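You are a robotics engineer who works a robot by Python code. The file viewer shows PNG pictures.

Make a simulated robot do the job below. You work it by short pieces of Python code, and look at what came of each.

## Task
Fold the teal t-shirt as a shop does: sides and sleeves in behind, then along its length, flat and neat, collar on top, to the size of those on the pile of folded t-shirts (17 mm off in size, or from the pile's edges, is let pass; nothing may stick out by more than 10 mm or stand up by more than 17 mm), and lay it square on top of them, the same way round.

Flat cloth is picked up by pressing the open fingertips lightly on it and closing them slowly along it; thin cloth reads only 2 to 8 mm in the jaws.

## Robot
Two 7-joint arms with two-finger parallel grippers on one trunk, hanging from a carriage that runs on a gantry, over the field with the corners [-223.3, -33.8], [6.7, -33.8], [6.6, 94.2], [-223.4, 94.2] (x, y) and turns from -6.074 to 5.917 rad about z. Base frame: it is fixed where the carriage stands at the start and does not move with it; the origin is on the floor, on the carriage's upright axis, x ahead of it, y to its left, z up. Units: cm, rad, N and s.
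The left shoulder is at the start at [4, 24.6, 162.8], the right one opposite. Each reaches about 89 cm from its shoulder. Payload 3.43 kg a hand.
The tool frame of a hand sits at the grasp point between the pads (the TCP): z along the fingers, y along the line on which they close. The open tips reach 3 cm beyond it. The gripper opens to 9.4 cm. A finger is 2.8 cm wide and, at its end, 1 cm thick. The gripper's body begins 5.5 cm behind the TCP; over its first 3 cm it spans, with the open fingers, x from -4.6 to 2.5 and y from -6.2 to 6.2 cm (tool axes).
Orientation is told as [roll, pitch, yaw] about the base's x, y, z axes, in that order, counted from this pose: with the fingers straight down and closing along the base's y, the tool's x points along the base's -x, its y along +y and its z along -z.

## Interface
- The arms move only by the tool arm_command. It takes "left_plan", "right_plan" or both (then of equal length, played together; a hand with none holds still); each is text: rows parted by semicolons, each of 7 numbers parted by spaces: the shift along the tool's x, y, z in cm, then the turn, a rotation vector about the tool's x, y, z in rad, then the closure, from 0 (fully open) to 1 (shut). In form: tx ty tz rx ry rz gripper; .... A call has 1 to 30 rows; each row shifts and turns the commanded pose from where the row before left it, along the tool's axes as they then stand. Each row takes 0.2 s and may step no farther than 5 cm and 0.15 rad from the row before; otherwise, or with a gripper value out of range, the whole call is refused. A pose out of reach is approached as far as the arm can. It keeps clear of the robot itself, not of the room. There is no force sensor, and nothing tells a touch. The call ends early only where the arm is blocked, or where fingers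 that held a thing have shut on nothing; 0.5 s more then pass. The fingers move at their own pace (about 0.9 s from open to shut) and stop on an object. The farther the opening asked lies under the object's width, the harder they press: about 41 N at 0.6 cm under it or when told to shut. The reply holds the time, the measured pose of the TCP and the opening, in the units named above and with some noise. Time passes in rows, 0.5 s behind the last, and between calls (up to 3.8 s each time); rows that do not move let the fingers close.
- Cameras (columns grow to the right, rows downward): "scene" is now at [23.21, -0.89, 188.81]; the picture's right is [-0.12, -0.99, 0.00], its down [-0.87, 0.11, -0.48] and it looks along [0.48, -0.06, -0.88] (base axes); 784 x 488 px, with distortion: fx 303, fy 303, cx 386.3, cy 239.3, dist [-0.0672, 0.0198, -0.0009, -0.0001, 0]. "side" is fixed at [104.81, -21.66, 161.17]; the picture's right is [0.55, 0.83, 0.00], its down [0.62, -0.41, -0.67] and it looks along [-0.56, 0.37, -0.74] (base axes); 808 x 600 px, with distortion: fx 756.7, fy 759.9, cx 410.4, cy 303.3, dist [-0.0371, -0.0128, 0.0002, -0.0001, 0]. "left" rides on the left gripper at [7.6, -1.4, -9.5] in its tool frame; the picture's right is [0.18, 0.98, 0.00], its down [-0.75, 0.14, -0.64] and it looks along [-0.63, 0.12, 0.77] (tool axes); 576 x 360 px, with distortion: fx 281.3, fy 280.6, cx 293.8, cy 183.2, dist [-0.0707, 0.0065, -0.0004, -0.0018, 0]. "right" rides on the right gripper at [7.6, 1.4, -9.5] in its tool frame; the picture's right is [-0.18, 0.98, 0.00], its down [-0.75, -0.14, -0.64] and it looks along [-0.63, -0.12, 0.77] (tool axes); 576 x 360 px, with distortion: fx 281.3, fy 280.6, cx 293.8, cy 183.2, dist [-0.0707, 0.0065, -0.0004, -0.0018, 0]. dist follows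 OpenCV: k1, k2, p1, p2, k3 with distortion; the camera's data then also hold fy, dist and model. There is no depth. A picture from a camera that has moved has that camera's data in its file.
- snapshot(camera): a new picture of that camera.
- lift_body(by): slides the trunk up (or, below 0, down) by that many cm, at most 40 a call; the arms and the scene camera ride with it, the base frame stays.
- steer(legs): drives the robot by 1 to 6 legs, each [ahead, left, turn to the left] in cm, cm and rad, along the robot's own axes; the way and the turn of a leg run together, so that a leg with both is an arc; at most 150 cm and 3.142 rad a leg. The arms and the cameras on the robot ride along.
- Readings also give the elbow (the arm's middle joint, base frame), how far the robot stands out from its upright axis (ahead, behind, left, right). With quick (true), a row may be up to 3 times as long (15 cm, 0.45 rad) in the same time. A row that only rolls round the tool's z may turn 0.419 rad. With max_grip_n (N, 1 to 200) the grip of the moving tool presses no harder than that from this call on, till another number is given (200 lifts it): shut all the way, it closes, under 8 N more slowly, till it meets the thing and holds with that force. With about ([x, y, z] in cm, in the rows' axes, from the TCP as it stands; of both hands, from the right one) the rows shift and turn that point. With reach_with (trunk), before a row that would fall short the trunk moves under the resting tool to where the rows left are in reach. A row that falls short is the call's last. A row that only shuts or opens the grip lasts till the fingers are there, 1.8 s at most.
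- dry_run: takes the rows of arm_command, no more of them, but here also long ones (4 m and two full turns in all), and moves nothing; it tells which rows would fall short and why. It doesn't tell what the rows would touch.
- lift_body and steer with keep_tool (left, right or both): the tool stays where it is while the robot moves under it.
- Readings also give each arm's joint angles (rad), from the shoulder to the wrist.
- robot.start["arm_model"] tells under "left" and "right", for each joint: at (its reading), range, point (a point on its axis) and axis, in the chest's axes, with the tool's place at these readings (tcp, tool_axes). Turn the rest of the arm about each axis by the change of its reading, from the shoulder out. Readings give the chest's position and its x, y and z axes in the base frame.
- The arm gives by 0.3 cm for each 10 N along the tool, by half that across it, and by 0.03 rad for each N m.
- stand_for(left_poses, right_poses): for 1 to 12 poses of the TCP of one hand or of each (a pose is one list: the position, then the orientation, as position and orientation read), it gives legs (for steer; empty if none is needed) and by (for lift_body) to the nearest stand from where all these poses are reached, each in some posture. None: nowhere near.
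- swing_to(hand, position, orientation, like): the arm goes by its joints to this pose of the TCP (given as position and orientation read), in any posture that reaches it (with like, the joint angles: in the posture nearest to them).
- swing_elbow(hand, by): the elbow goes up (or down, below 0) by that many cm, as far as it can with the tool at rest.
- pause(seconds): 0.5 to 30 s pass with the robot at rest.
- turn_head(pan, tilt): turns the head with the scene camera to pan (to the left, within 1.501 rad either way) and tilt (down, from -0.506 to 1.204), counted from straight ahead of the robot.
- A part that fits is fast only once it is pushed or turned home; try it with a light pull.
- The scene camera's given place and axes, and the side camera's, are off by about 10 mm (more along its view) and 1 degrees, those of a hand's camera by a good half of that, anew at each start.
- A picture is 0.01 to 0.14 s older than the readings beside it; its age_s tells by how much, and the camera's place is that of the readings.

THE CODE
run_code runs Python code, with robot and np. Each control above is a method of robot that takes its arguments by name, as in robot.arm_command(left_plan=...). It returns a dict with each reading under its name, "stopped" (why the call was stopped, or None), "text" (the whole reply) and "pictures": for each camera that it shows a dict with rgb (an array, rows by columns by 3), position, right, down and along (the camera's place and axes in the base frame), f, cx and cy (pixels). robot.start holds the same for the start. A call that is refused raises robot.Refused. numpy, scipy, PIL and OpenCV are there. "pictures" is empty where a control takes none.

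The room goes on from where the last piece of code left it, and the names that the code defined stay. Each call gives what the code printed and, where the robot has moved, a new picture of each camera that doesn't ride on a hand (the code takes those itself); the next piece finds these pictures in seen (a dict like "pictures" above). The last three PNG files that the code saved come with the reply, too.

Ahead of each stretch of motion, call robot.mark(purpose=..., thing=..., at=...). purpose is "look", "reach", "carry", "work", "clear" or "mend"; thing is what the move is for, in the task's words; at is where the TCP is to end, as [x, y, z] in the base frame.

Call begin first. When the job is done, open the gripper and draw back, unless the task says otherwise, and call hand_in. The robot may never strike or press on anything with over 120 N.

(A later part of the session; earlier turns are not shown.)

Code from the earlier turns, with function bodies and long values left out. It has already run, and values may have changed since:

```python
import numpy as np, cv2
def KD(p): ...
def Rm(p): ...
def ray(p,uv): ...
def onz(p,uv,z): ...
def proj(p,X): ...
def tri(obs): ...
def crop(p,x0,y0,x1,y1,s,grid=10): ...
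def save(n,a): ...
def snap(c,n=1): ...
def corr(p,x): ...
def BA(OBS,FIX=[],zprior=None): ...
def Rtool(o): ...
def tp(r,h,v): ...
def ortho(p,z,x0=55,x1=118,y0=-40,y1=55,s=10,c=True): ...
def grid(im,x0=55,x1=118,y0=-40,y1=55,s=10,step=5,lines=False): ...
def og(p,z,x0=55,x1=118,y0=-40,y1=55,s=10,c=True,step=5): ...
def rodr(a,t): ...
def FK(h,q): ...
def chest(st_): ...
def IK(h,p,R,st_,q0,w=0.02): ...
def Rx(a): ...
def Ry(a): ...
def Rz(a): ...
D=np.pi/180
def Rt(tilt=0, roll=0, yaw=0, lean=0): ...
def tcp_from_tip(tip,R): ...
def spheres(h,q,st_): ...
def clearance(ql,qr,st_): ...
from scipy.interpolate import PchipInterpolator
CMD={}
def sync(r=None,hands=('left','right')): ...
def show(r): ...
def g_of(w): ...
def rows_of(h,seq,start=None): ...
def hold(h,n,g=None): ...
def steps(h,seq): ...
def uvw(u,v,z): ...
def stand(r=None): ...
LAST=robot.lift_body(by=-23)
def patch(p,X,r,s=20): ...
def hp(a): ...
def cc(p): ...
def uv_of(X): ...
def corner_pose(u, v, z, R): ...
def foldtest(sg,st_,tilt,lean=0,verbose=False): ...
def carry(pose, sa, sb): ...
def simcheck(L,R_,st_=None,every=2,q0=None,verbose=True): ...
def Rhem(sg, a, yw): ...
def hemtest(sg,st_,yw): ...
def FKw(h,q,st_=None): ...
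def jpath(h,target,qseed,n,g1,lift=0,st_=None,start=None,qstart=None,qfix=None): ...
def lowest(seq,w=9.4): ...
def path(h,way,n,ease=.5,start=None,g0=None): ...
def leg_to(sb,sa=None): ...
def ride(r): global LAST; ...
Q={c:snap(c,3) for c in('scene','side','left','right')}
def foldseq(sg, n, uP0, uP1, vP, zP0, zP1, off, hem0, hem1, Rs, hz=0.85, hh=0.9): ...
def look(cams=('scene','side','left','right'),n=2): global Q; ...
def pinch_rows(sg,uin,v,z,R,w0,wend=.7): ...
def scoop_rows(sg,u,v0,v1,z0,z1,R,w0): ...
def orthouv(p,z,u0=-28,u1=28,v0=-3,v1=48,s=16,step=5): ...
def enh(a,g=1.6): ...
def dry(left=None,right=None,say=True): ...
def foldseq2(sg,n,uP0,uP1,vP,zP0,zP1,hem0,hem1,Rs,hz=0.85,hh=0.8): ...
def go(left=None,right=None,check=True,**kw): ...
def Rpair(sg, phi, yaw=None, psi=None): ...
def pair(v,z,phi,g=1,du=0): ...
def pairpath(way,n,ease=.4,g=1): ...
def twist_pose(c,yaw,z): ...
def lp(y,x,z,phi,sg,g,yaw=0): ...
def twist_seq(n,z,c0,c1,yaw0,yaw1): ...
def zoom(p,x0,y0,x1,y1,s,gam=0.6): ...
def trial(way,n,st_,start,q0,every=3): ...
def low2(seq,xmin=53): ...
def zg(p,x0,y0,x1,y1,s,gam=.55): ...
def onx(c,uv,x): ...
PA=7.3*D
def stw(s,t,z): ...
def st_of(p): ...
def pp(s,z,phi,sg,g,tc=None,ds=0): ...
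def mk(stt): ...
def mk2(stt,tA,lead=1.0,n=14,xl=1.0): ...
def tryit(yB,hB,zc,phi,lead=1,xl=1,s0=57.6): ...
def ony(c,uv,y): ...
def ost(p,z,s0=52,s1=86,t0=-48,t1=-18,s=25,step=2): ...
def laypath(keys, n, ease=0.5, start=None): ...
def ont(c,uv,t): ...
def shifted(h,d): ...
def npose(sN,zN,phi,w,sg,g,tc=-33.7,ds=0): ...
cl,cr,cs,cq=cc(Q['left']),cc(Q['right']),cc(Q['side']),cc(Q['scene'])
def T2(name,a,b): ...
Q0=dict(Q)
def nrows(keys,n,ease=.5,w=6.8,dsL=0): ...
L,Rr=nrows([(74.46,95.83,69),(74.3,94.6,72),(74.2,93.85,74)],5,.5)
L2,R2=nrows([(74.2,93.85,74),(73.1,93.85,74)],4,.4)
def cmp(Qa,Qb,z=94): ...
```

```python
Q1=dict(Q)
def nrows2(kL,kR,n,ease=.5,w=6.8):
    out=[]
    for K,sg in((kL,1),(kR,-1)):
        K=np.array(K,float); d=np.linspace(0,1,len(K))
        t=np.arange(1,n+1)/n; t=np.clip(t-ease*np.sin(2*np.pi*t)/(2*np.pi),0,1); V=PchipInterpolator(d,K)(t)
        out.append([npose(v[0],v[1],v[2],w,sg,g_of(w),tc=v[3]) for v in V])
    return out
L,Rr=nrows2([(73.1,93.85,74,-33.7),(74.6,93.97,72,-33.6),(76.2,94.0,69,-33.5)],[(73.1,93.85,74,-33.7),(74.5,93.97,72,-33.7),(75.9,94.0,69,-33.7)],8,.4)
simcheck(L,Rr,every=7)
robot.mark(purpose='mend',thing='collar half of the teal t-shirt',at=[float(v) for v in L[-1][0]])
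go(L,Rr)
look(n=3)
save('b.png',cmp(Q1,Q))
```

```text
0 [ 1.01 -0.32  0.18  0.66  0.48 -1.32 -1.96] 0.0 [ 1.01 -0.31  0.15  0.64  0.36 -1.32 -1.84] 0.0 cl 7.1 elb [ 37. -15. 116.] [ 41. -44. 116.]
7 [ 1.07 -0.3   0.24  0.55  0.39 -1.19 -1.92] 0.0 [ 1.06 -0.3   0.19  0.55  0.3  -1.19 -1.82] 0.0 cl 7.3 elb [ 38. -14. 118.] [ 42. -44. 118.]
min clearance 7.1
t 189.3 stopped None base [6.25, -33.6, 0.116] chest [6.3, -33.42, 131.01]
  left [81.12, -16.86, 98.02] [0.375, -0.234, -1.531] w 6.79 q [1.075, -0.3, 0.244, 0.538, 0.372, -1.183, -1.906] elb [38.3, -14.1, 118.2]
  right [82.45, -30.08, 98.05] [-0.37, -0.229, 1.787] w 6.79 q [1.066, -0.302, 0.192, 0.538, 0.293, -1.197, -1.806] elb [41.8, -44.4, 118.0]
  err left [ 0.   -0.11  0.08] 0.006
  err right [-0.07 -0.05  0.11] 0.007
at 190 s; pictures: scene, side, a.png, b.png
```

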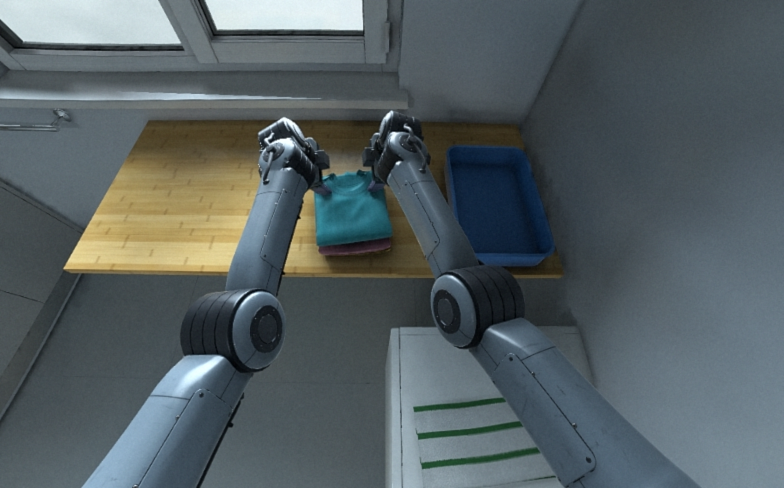

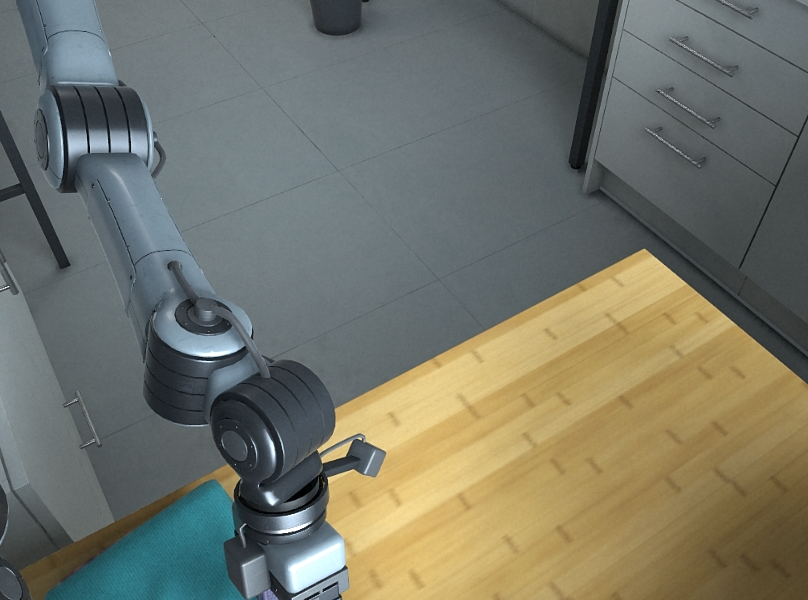

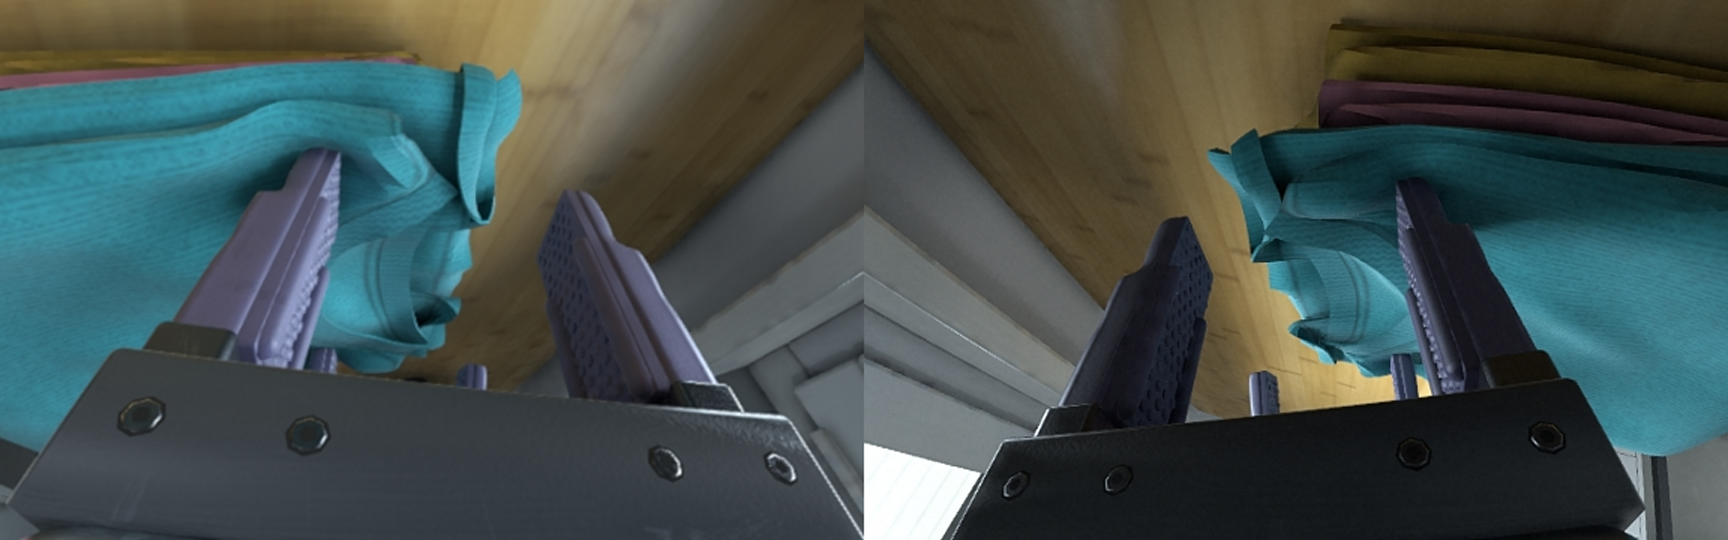

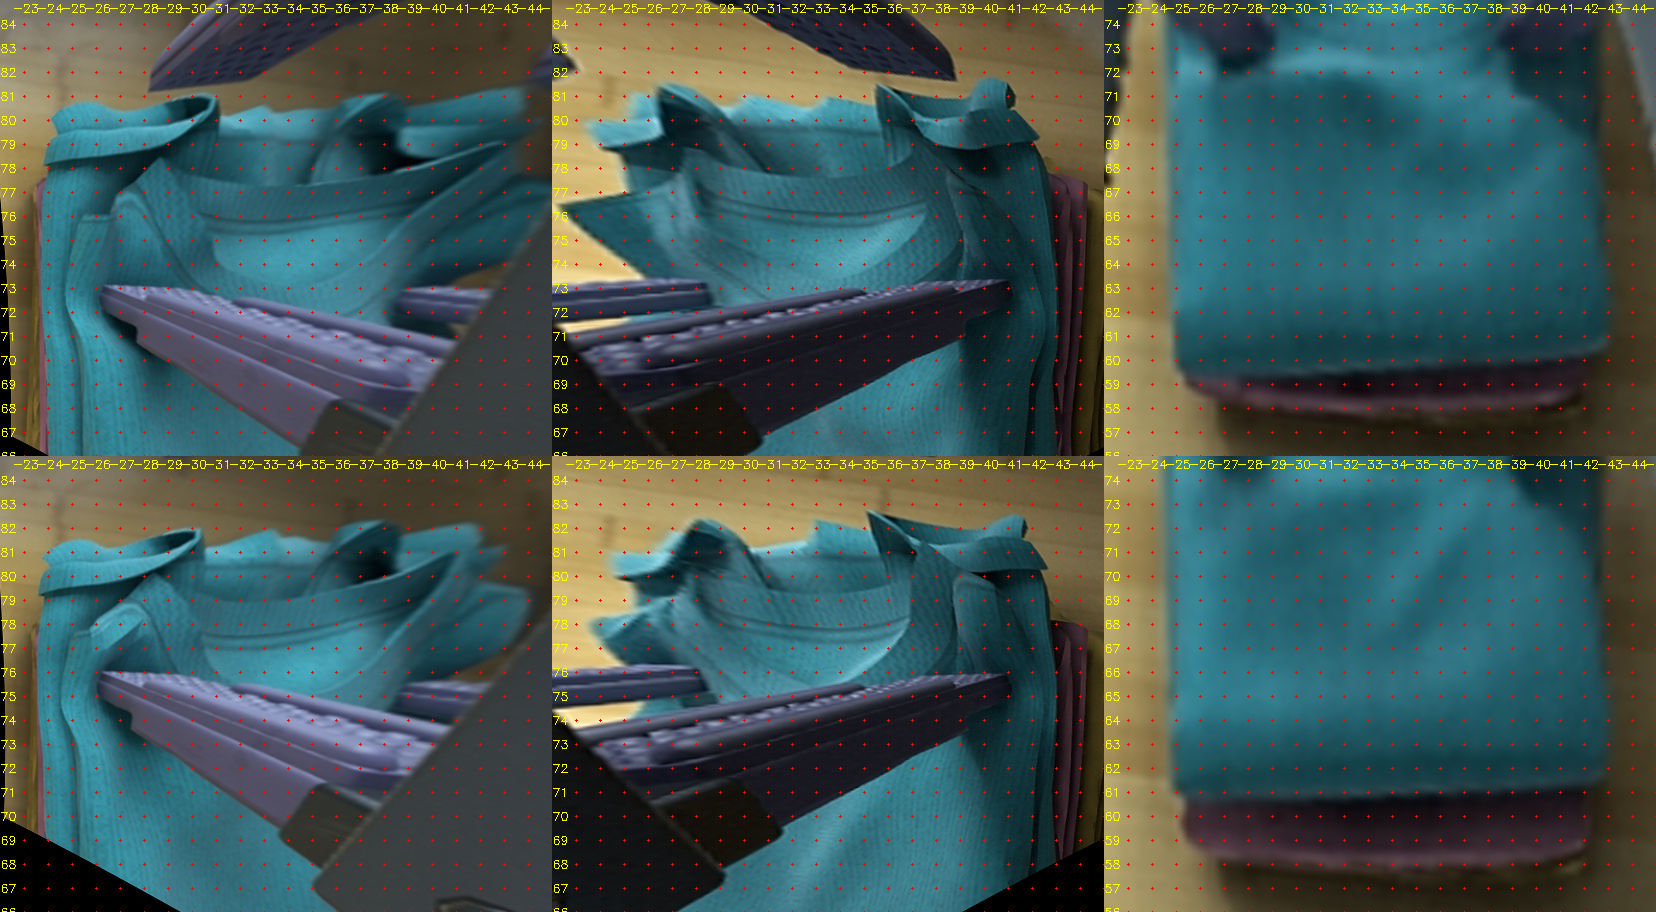

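```python
look(n=4)
save('a.png',np.hstack([zg(Q['left'],190,20,370,260,4.6,gam=.9),zg(Q['right'],210,20,390,260,4.6,gam=.7)]))
save('b.png',np.vstack([zg(Q['left'],0,20,400,160,4,gam=.8),np.pad(zg(Q['right'],200,0,576,170,4,gam=.6),((0,0),(0,96),(0,0)))]))
save('c.png',zg(Q['scene'],300,160,410,265,10,gam=.7))
```

```text
at 190 s; pictures: a.png, b.png, c.png
```

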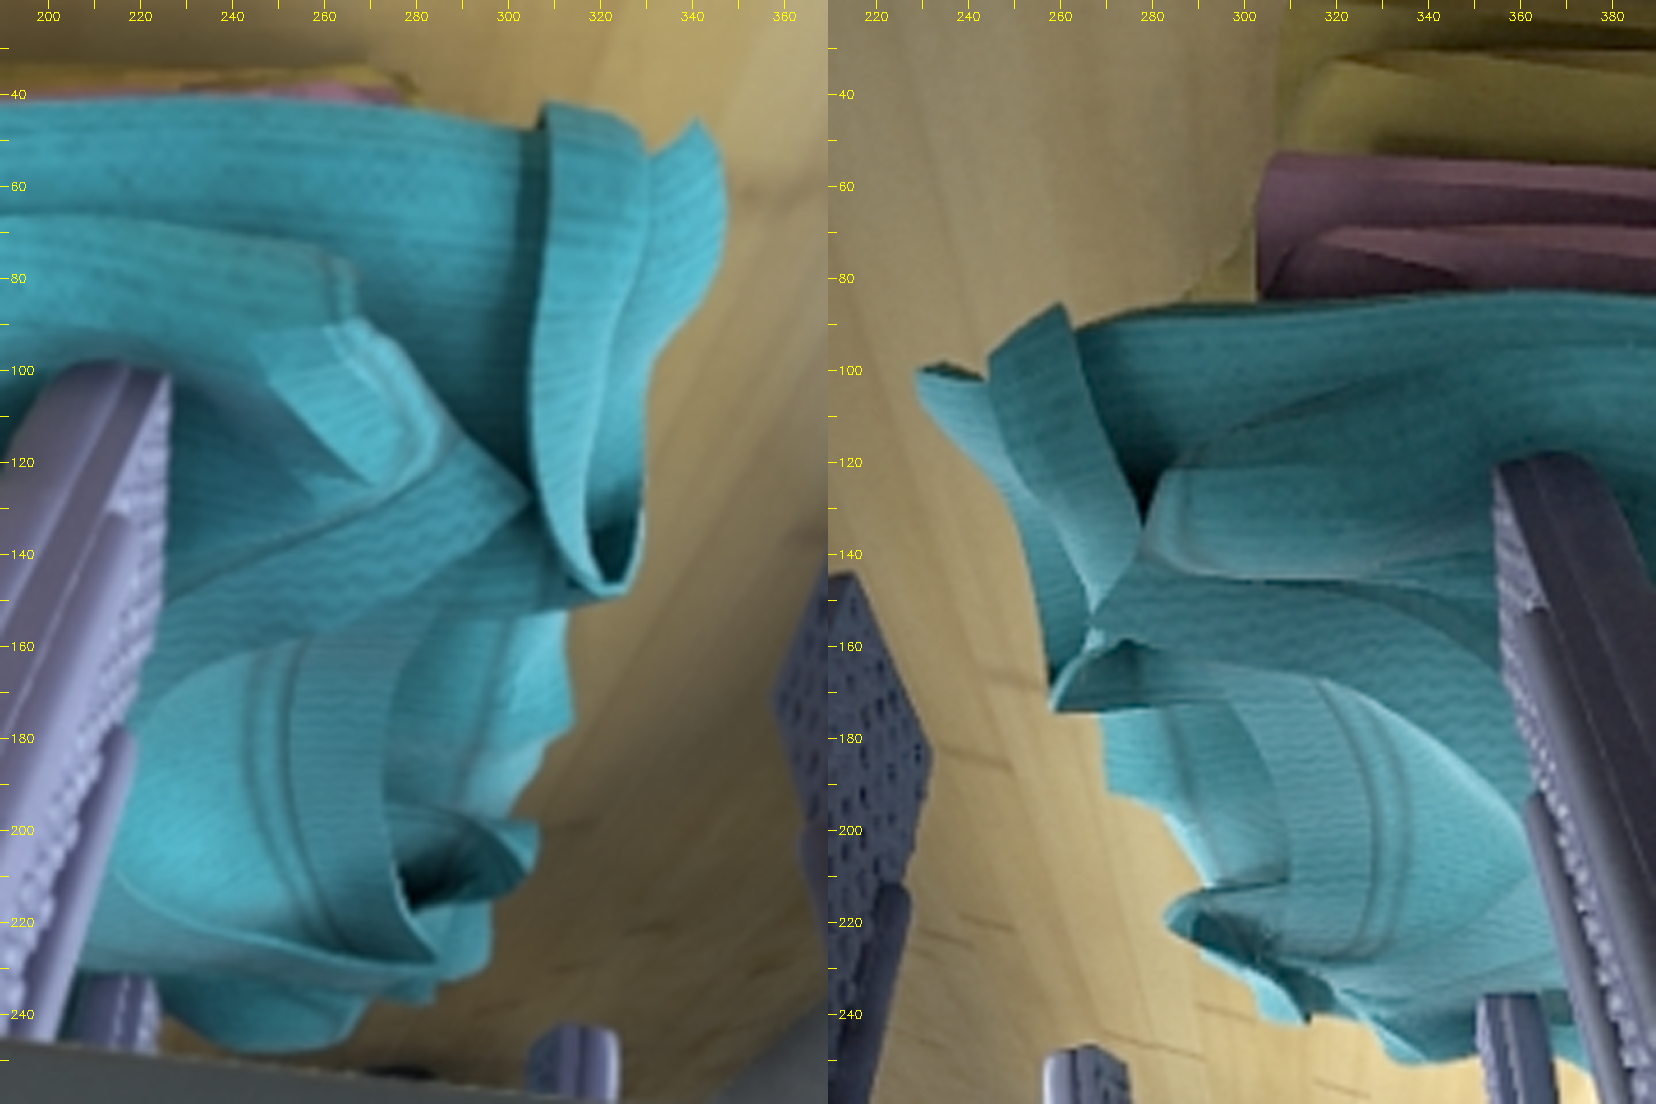

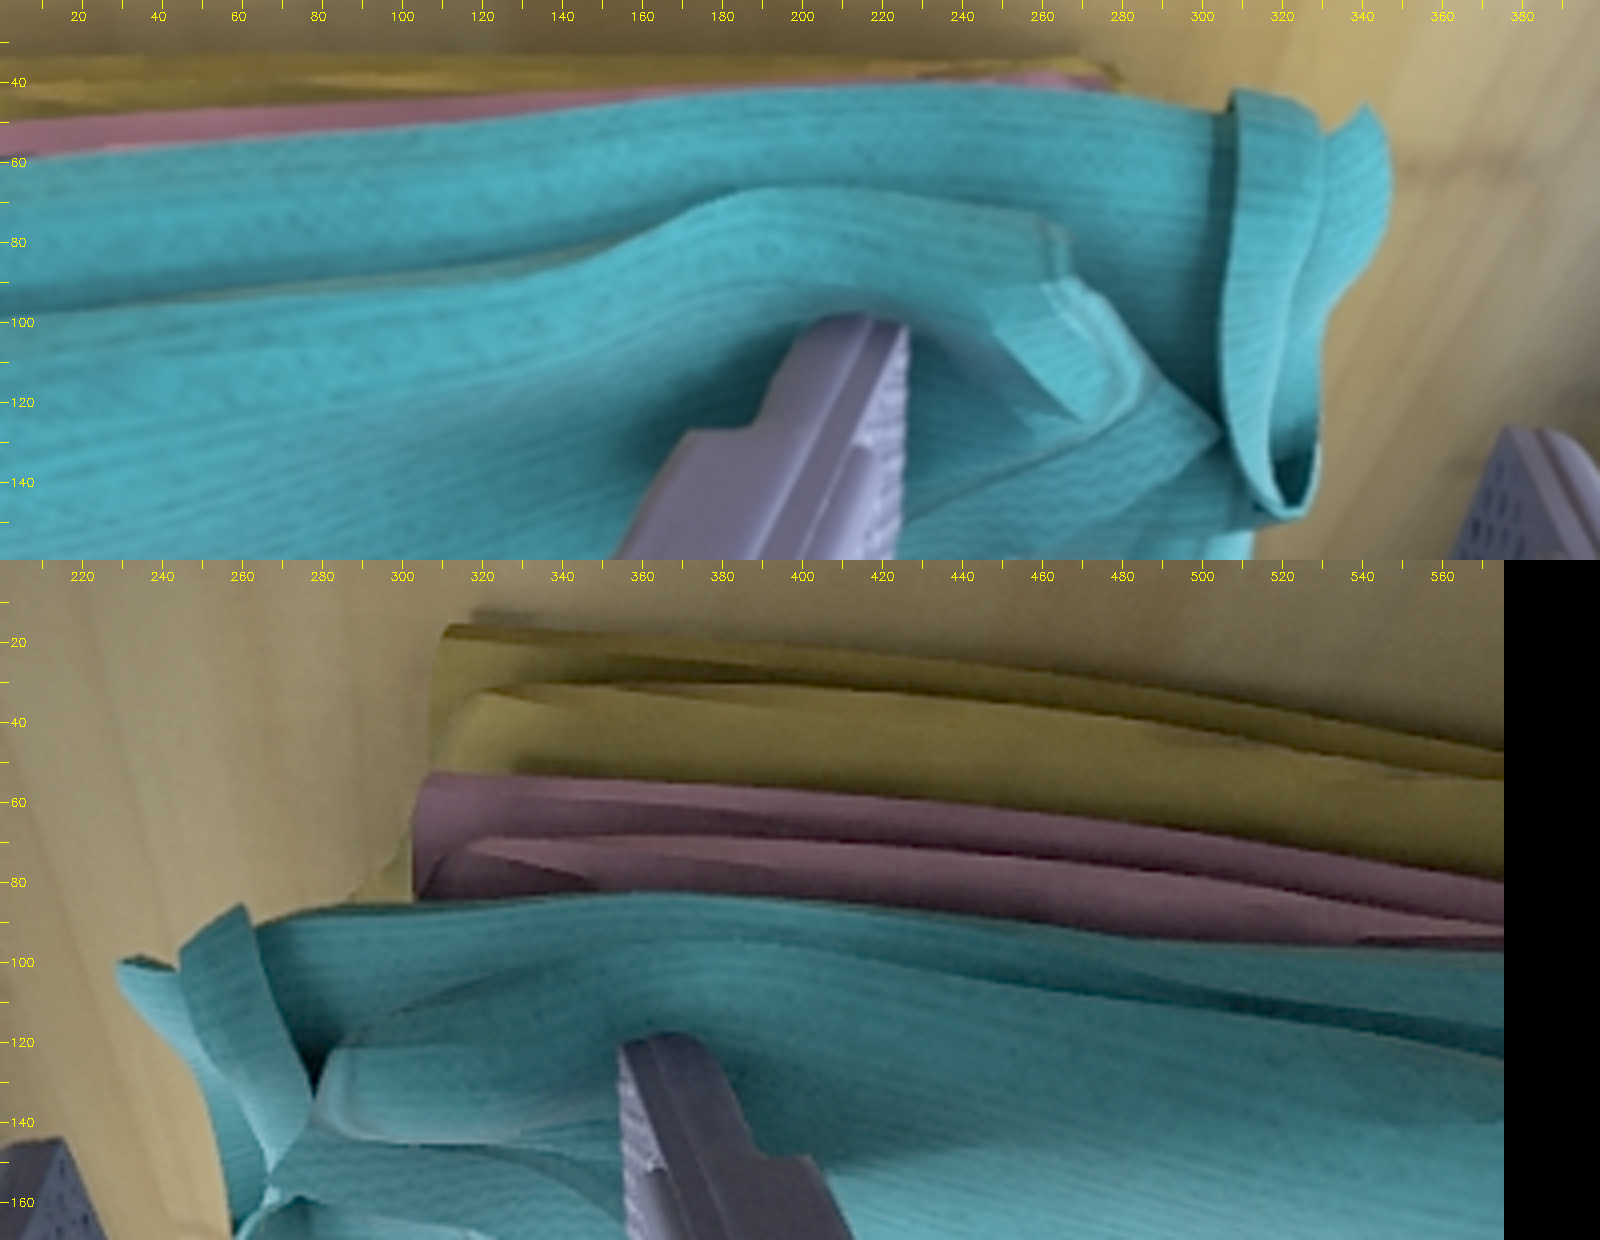

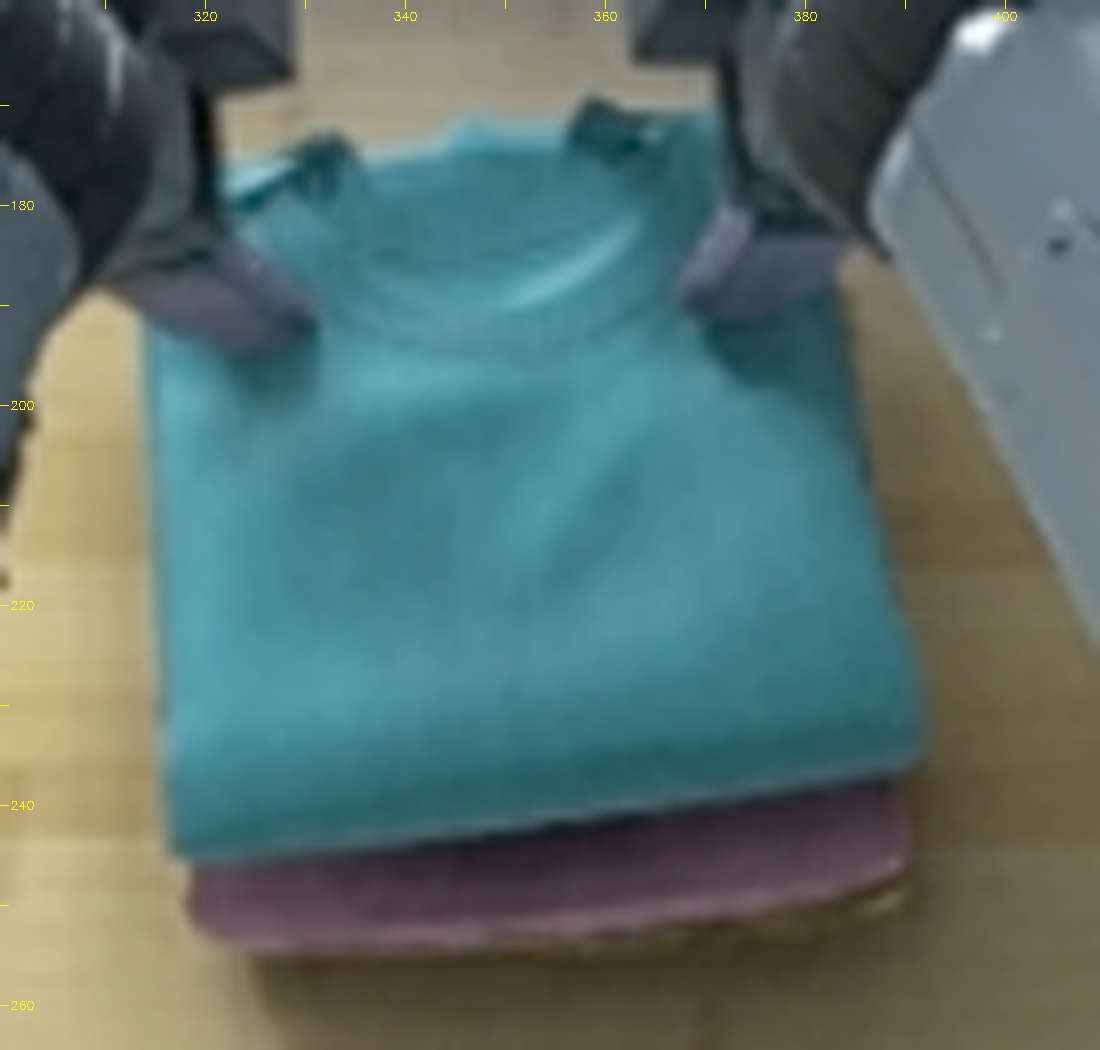

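```python
Q2=dict(Q)
L,Rr=nrows2([(76.2,94.0,69,-33.5),(74.9,93.85,72,-33.55),(73.4,93.85,75,-33.6),(71.9,93.85,78,-33.65)],[(75.9,94.0,69,-33.7),(74.5,93.85,72,-33.7),(72.95,93.85,75,-33.7),(71.4,93.85,78,-33.7)],10,.4)
simcheck(L,Rr,every=9)
robot.mark(purpose='mend',thing='folded teal t-shirt on the pile',at=[float(v) for v in L[-1][0]])
go(L,Rr)
look(n=3)
save('b.png',cmp(Q2,Q))
```

```text
0 [ 1.07 -0.3   0.24  0.54  0.38 -1.19 -1.91] 0.0 [ 1.06 -0.3   0.19  0.54  0.3  -1.2  -1.81] 0.0 cl 7.3 elb [ 38. -14. 118.] [ 42. -44. 118.]
9 [ 1.02 -0.31  0.16  0.63  0.49 -1.38 -1.94] 0.0 [ 0.99 -0.31  0.12  0.66  0.39 -1.41 -1.83] 0.0 cl 7.1 elb [ 38. -15. 117.] [ 41. -44. 116.]
min clearance 7.1
t 192.3 stopped None base [6.25, -33.6, 0.116] chest [6.41, -33.41, 131.04]
  left [77.68, -17.45, 97.52] [0.216, -0.236, -1.497] w 6.76 q [1.042, -0.312, 0.176, 0.599, 0.525, -1.367, -1.976] elb [37.8, -14.8, 117.3]
  right [78.78, -30.59, 97.55] [-0.216, -0.239, 1.747] w 6.76 q [1.002, -0.318, 0.131, 0.654, 0.438, -1.4, -1.878] elb [40.7, -43.8, 116.2]
  err left [ 0.22 -0.08  0.12] 0.003
  err right [ 0.14 -0.06  0.15] 0.003
at 192 s; pictures: scene, side, a.png, b.png
```

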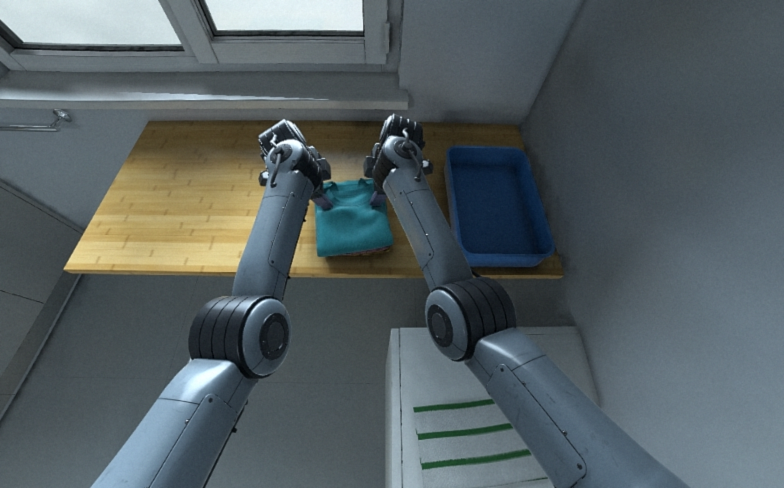

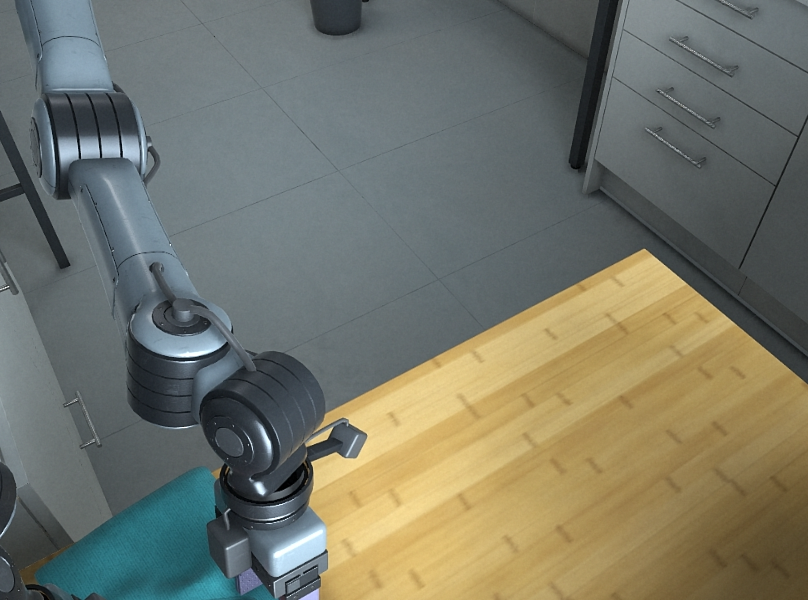

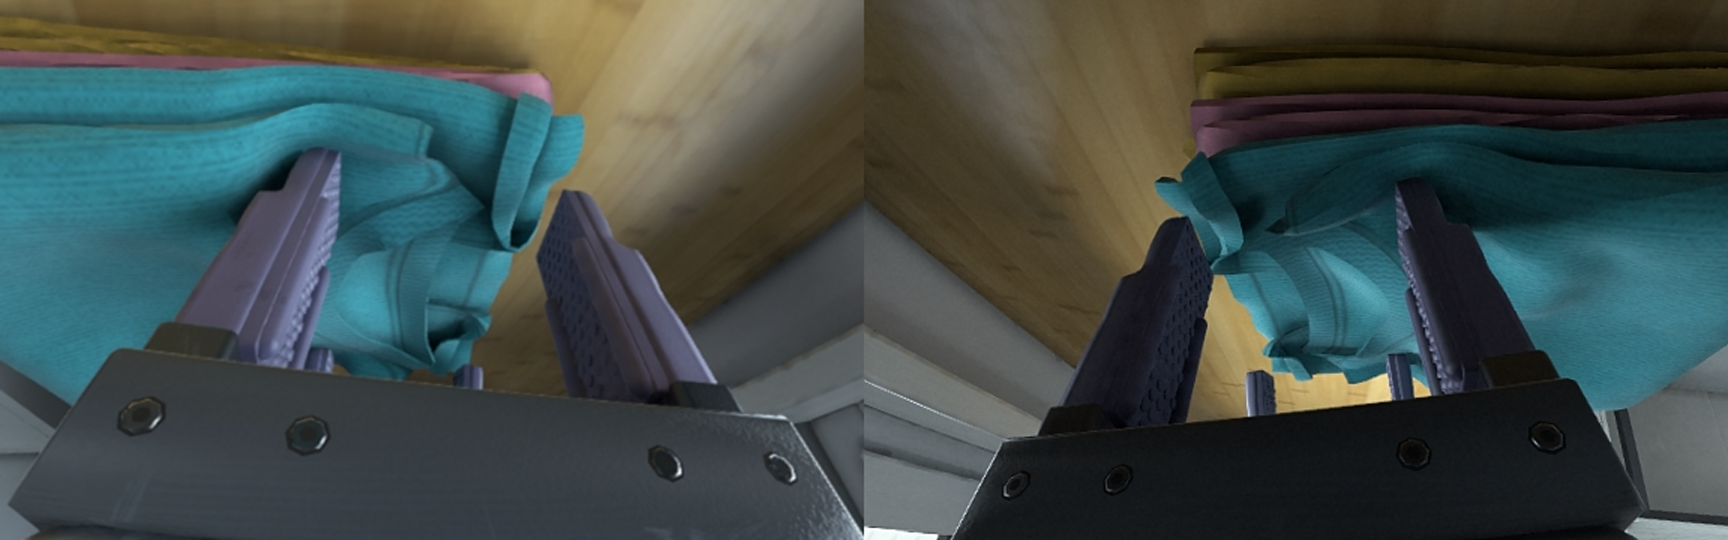

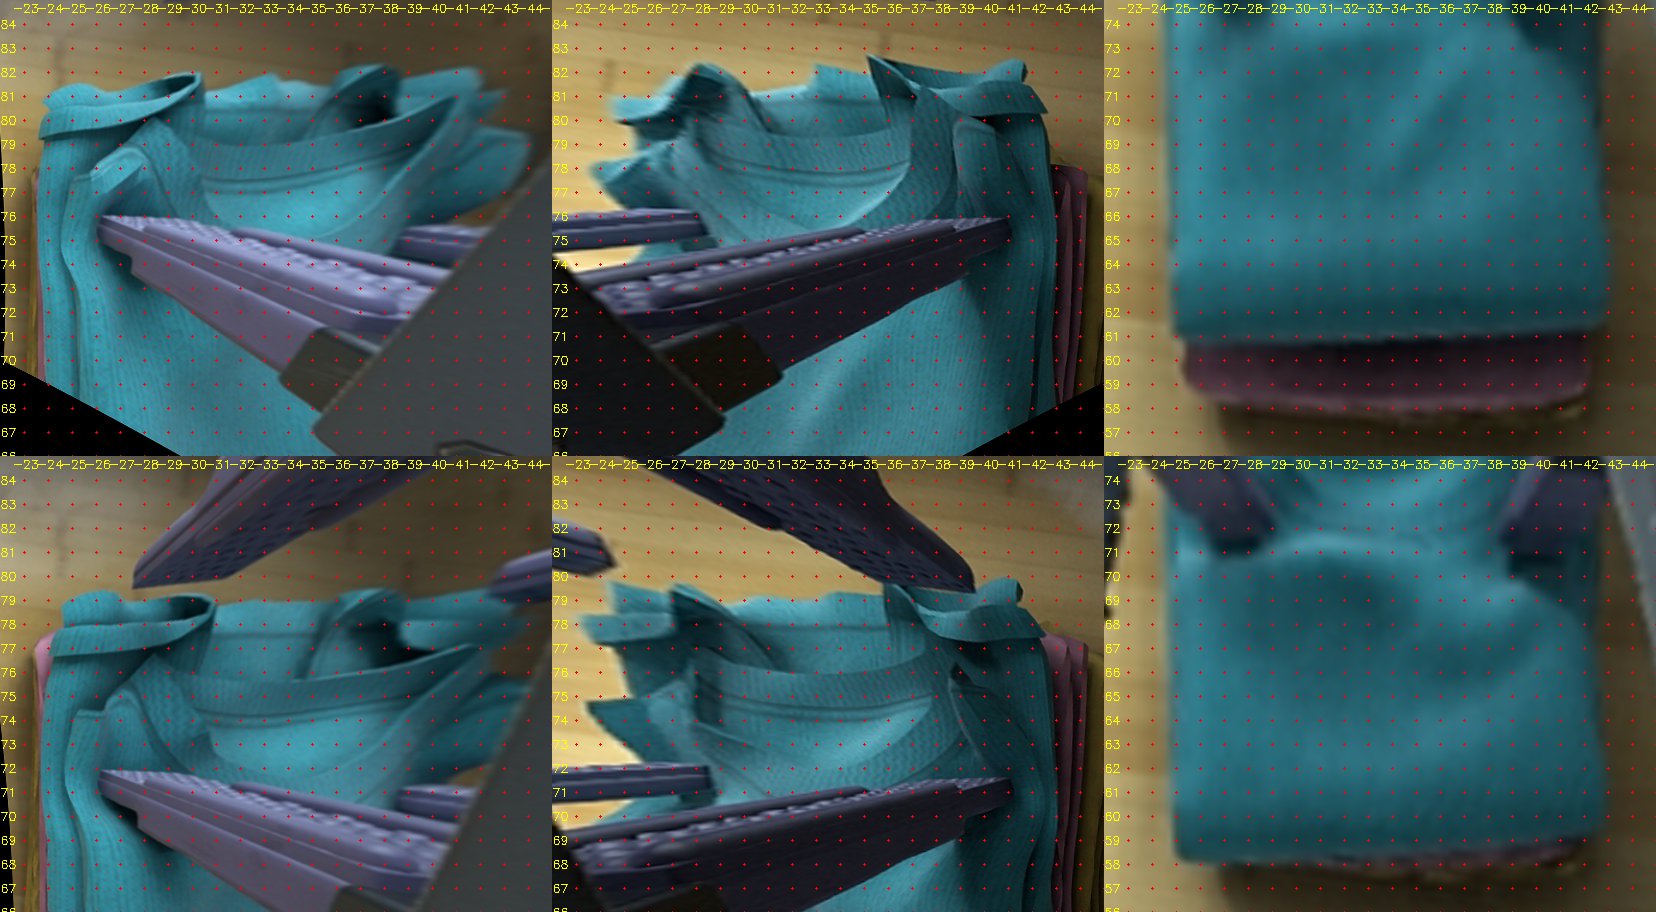

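```python
look(n=4)
save('a.png',np.hstack([zg(Q['left'],210,40,400,260,4.4,gam=.9),zg(Q['right'],180,60,380,280,4.4,gam=.7)]))
save('c.png',zg(Q['scene'],300,160,410,265,10,gam=.7))
```

```text
at 192 s; pictures: a.png, c.png
```

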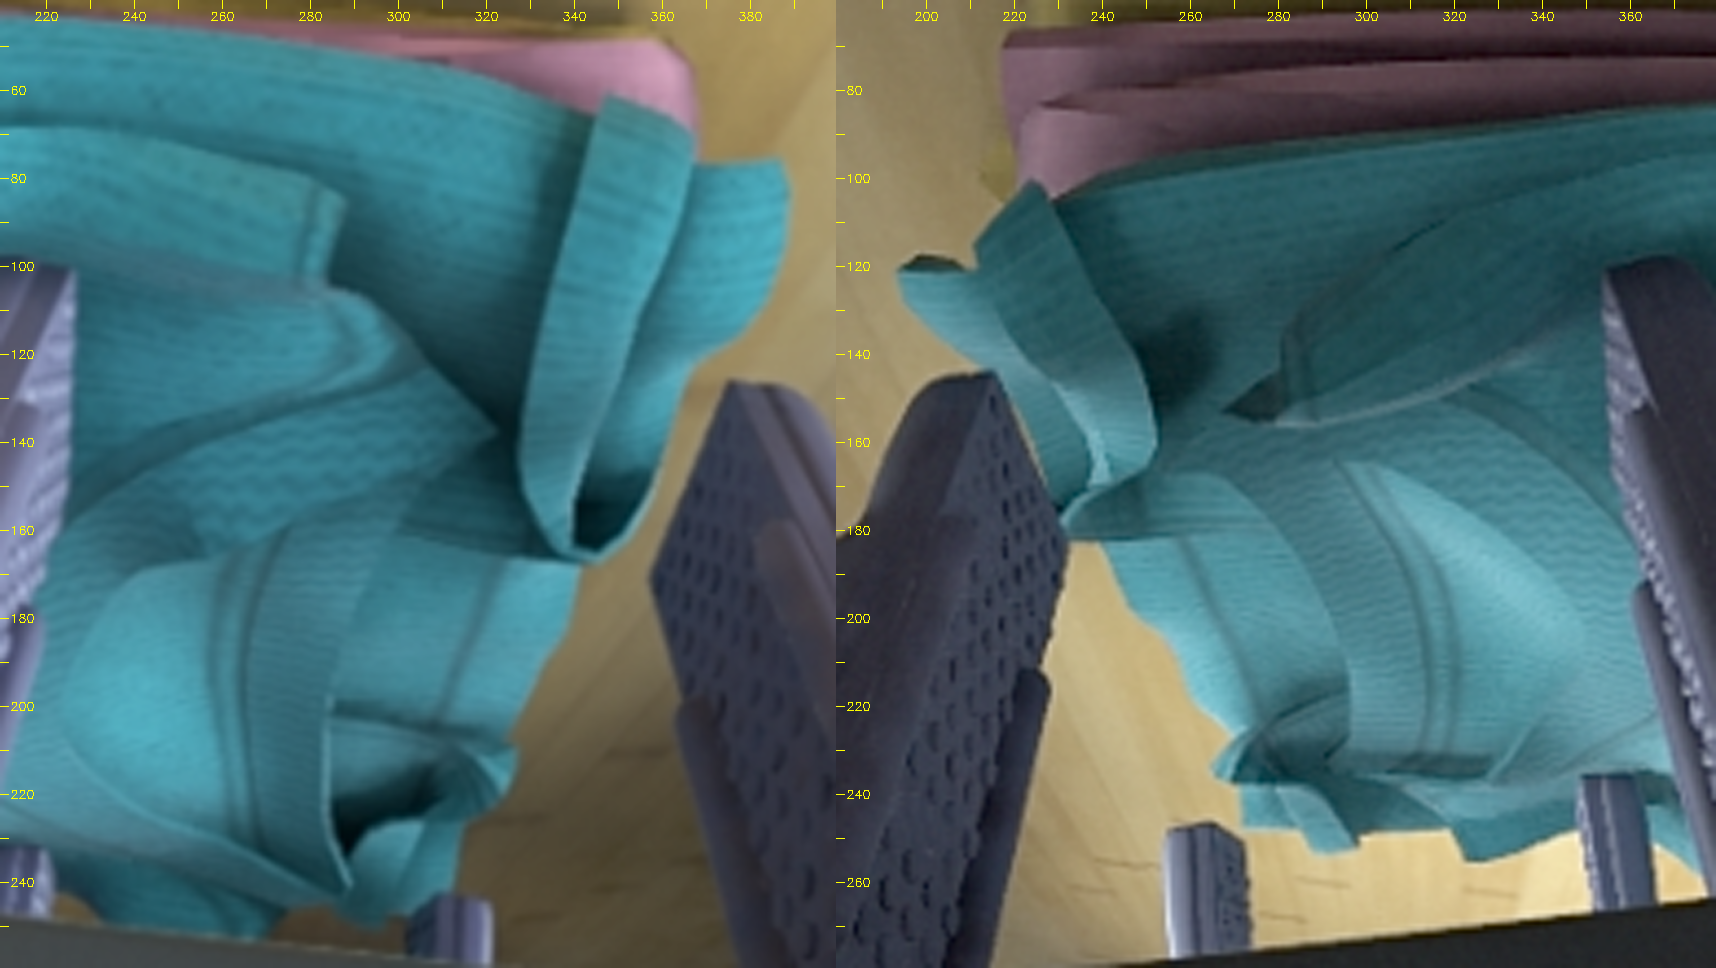

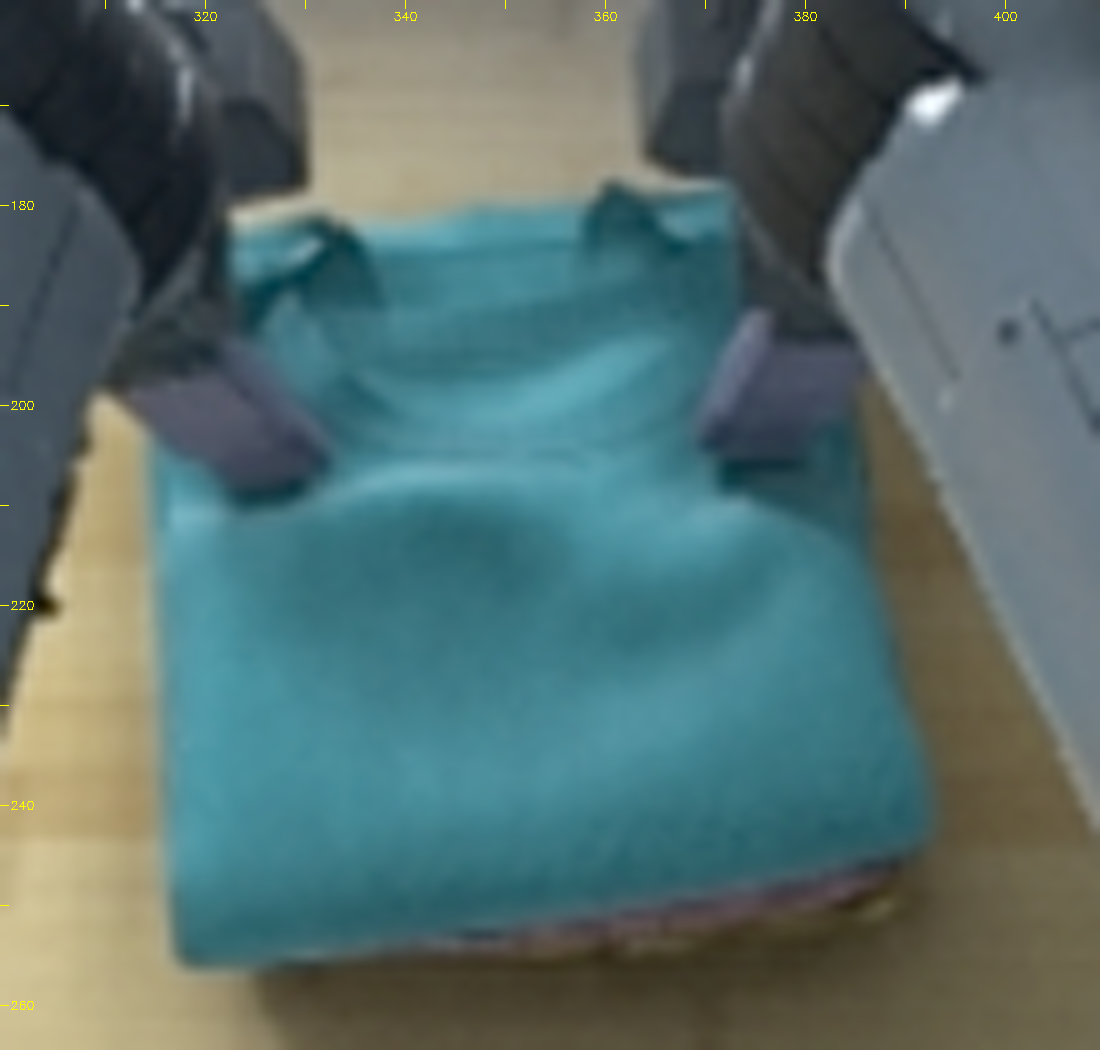

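```python
cl,cr,cs,cq=cc(Q['left']),cc(Q['right']),cc(Q['side']),cc(Q['scene'])
T2('L collar tip',(322,138),(292,232)); T2('R collar tip',(288,241),(267,153))
T2('L flap inner',(343,166),(266,234)); T2('R flap inner',(324,218),(232,180))
T2('L shoulder corner',(287,85),(321,253)); T2('L lip corner',(348,62),(297,252)); T2('L hem corner',(387,76),(272,247))
T2('R lip corner',(295,249),(225,101)); T2('R hem corner',(313,243),(194,121)); T2('R lip inner',(301,226),(252,160))
for nm,uv in [('L ridge',(292,107)),('L rib corner',(304,118)),('L lip edge',(329,130)),('L lip edge2',(335,105))]: print(nm,[ont(cl,uv,t) for t in(-26.5,-27.5,-28.5)])
for nm,uv in [('R shoulder',(281,138)),('R side',(310,113)),('R lip edge',(248,143))]: print(nm,[ont(cr,uv,t) for t in(-39,-40,-41)])
for h,sg in(('left',1),('right',-1)):
    w=LAST[h+'_grip_width']; print(h,[st_of(tp(LAST,h,(x,y*w/2,3))).round(2) for y in(-1,1) for x in(-1.4,1.4)])
```

```text
L collar tip           [ 76.86 -28.51  93.97] [array([1.4, 0.5]), array([ 0.8, -0.3])]
R collar tip           [ 76.34 -39.52  94.73] [array([-3.1, -1.2]), array([-4.7,  1.8])]
L flap inner           [ 78.46 -29.97  94.86] [array([4.1, 2.2]), array([ 2.8, -1.5])]
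R flap inner           [ 79.13 -36.8   94.44] [array([1. , 0.6]), array([ 1.3, -0.7])]
L shoulder corner      [ 74.51 -25.12  94.35] [array([5. , 1.2]), array([ 2.2, -0.4])]
L lip corner           [ 77.   -24.14  94.01] [array([5.9, 2.2]), array([ 2.4, -0.9])]
L hem corner           [ 79.34 -24.81  93.85] [array([7.8, 3.8]), array([ 3.5, -1.9])]
R lip corner           [ 77.62 -42.65  94.25] [array([-2.3, -1.1]), array([-4.7,  2. ])]
R hem corner           [ 79.4  -41.73  94.35] [array([0.4, 0.3]), array([ 0.8, -0.4])]
R lip inner            [ 77.51 -38.32  94.13] [array([-0.7, -0.3]), array([-1. ,  0.4])]
L ridge [array([ 74.81, -26.5 ,  93.96]), array([ 75.19, -27.5 ,  92.74]), array([ 75.57, -28.5 ,  91.52])]
L rib corner [array([ 75.24, -26.5 ,  94.68]), array([ 75.67, -27.5 ,  93.55]), array([ 76.1 , -28.5 ,  92.42])]
L lip edge [array([ 76.23, -26.5 ,  95.42]), array([ 76.78, -27.5 ,  94.38]), array([ 77.33, -28.5 ,  93.34])]
L lip edge2 [array([ 76.97, -26.5 ,  93.71]), array([ 77.61, -27.5 ,  92.45]), array([ 78.26, -28.5 ,  91.2 ])]
R shoulder [array([ 75.74, -39.  ,  93.01]), array([ 75.34, -40.  ,  93.99]), array([ 74.93, -41.  ,  94.96])]
R side [array([ 74.31, -39.  ,  90.96]), array([ 74.03, -40.  ,  92.11]), array([ 73.75, -41.  ,  93.27])]
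R lip edge [array([ 77.67, -39.  ,  93.38]), array([ 77.09, -40.  ,  94.32]), array([ 76.52, -41.  ,  95.26])]
left [array([ 72.06, -29.25,  94.29]), array([ 72.21, -26.53,  93.64]), array([ 78.67, -29.26,  95.7 ]), array([ 78.82, -26.55,  95.05])]
right [array([ 78.1 , -38.28,  95.74]), array([ 78.24, -41.  ,  95.08]), array([ 71.49, -38.26,  94.33]), array([ 71.62, -40.98,  93.67])]
at 192 s; pictures: none, as the robot has not moved
```

```python
Q3=dict(Q)
def hpose(sg,sN,t,zN,phi,w,g=None,psi=14,yaw=0):
    """near fingertip (middle of its inner edge) at (sN,t,zN); yaw turns the hand about the vertical"""
    R=Rz(PA+yaw*D)@Ry(phi*D)@Rt(90*D,roll=sg*90*D,yaw=-sg*psi*D)
    y=R[:,1]*np.sign(R[:,1]@stw(np.sin(phi*D),0,np.cos(phi*D)))
    return (stw(sN,t,zN)+y*w/2-3*R[:,2],R,g_of(w) if g is None else g)
def hrows(sg,keys,n,ease=.5,fr=None):
    # keys: (sN,t,zN,phi,w,psi,yaw)
    K=np.array(keys,float); d=np.linspace(0,1,len(K)) if fr is None else np.array(fr)
    t=np.arange(1,n+1)/n; t=np.clip(t-ease*np.sin(2*np.pi*t)/(2*np.pi),0,1); V=PchipInterpolator(d,K)(t)
    return [hpose(sg,v[0],v[1],v[2],v[3],v[4],psi=v[5],yaw=v[6]) for v in V]
print(np.abs(hpose(1,71.9,-27.8,93.85,78,6.8)[0]-CMD['left'][0]).max())
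L=hrows(1,[(71.9,-27.8,93.85,78,6.8,14,0),(70.9,-27.8,93.85,78,6.8,14,0)],3,.4)
Rr=hrows(-1,[(71.4,-39.55,93.85,78,6.8,14,0),(70.4,-39.55,93.85,78,6.8,14,0)],3,.4)
L+=hrows(1,[(70.9,-27.8,93.85,78,6.8,14,0),(71.1,-27.7,96.0,78,6.8,14,0),(72.6,-26.9,96.8,78,6.8,11,10)],8,.5)
Rr+=hrows(-1,[(70.4,-39.55,93.85,78,6.8,14,0),(70.6,-39.6,96.0,78,6.8,14,0),(72.6,-40.3,96.8,78,6.8,11,-10)],8,.5)
# narrow the jaws on the way once the fingers are clear
def narrow(S,sg,k0,w1):
    S=list(S); n=len(S)
    for i in range(k0,n):
        a=(i-k0+1)/(n-k0); p,R,g=S[i]; y=R[:,1]*np.sign(R[:,1]@stw(1,0,0)); S[i]=(p-y*(6.8-w1)/2*a,R,g_of(6.8-(6.8-w1)*min(1,a*1.4)))
    return S
L=narrow(L,1,6,3.2); Rr=narrow(Rr,-1,6,3.2)
print(steps('left',L),steps('right',Rr)); simcheck(L,Rr,every=5)
robot.mark(purpose='mend',thing='shoulders of the teal t-shirt',at=[float(v) for v in L[-1][0]])
go(L,Rr)
look(n=4)
save('b.png',cmp(Q3,Q))
save('a.png',np.hstack([zg(Q['left'],200,0,390,250,4.4,gam=.9),zg(Q['right'],190,20,390,270,4.4,gam=.7)]))
```

```text
0.0
(np.float64(0.67), 0.064) (np.float64(0.67), 0.064)
0 [ 1.01 -0.32  0.16  0.65  0.55 -1.39 -1.99] 0.0 [ 0.98 -0.32  0.12  0.69  0.45 -1.42 -1.89] 0.0 cl 6.7 elb [ 38. -15. 117.] [ 40. -44. 116.]
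5 [ 0.98 -0.32  0.11  0.74  0.6  -1.46 -2.02] 0.0 [ 0.95 -0.32  0.07  0.78  0.49 -1.48 -1.9 ] 0.0 cl 6.1 elb [ 37. -15. 116.] [ 40. -44. 115.]
10 [ 0.97 -0.31 -0.01  0.77  0.75 -1.47 -1.92] 0.0 [ 0.96 -0.31 -0.04  0.78  0.62 -1.48 -1.79] 0.0 cl 3.1 elb [ 37. -15. 116.] [ 40. -44. 115.]
min clearance 3.1
t 194.9 stopped None base [6.25, -33.6, 0.116] chest [6.3, -33.43, 131.03]
  left [76.16, -16.73, 99.94] [0.216, -0.19, -1.314] w 3.17 q [0.97, -0.305, -0.012, 0.777, 0.726, -1.47, -1.908] elb [36.8, -15.2, 115.41]
  right [78.03, -31.44, 100.03] [-0.213, -0.185, 1.566] w 3.2 q [0.965, -0.305, -0.042, 0.777, 0.595, -1.484, -1.768] elb [40.1, -43.8, 115.2]
  err left [-0.01 -0.1  -0.07] 0.006
  err right [-0.03 -0.07  0.02] 0.003
at 195 s; pictures: scene, side, b.png, a.png
```

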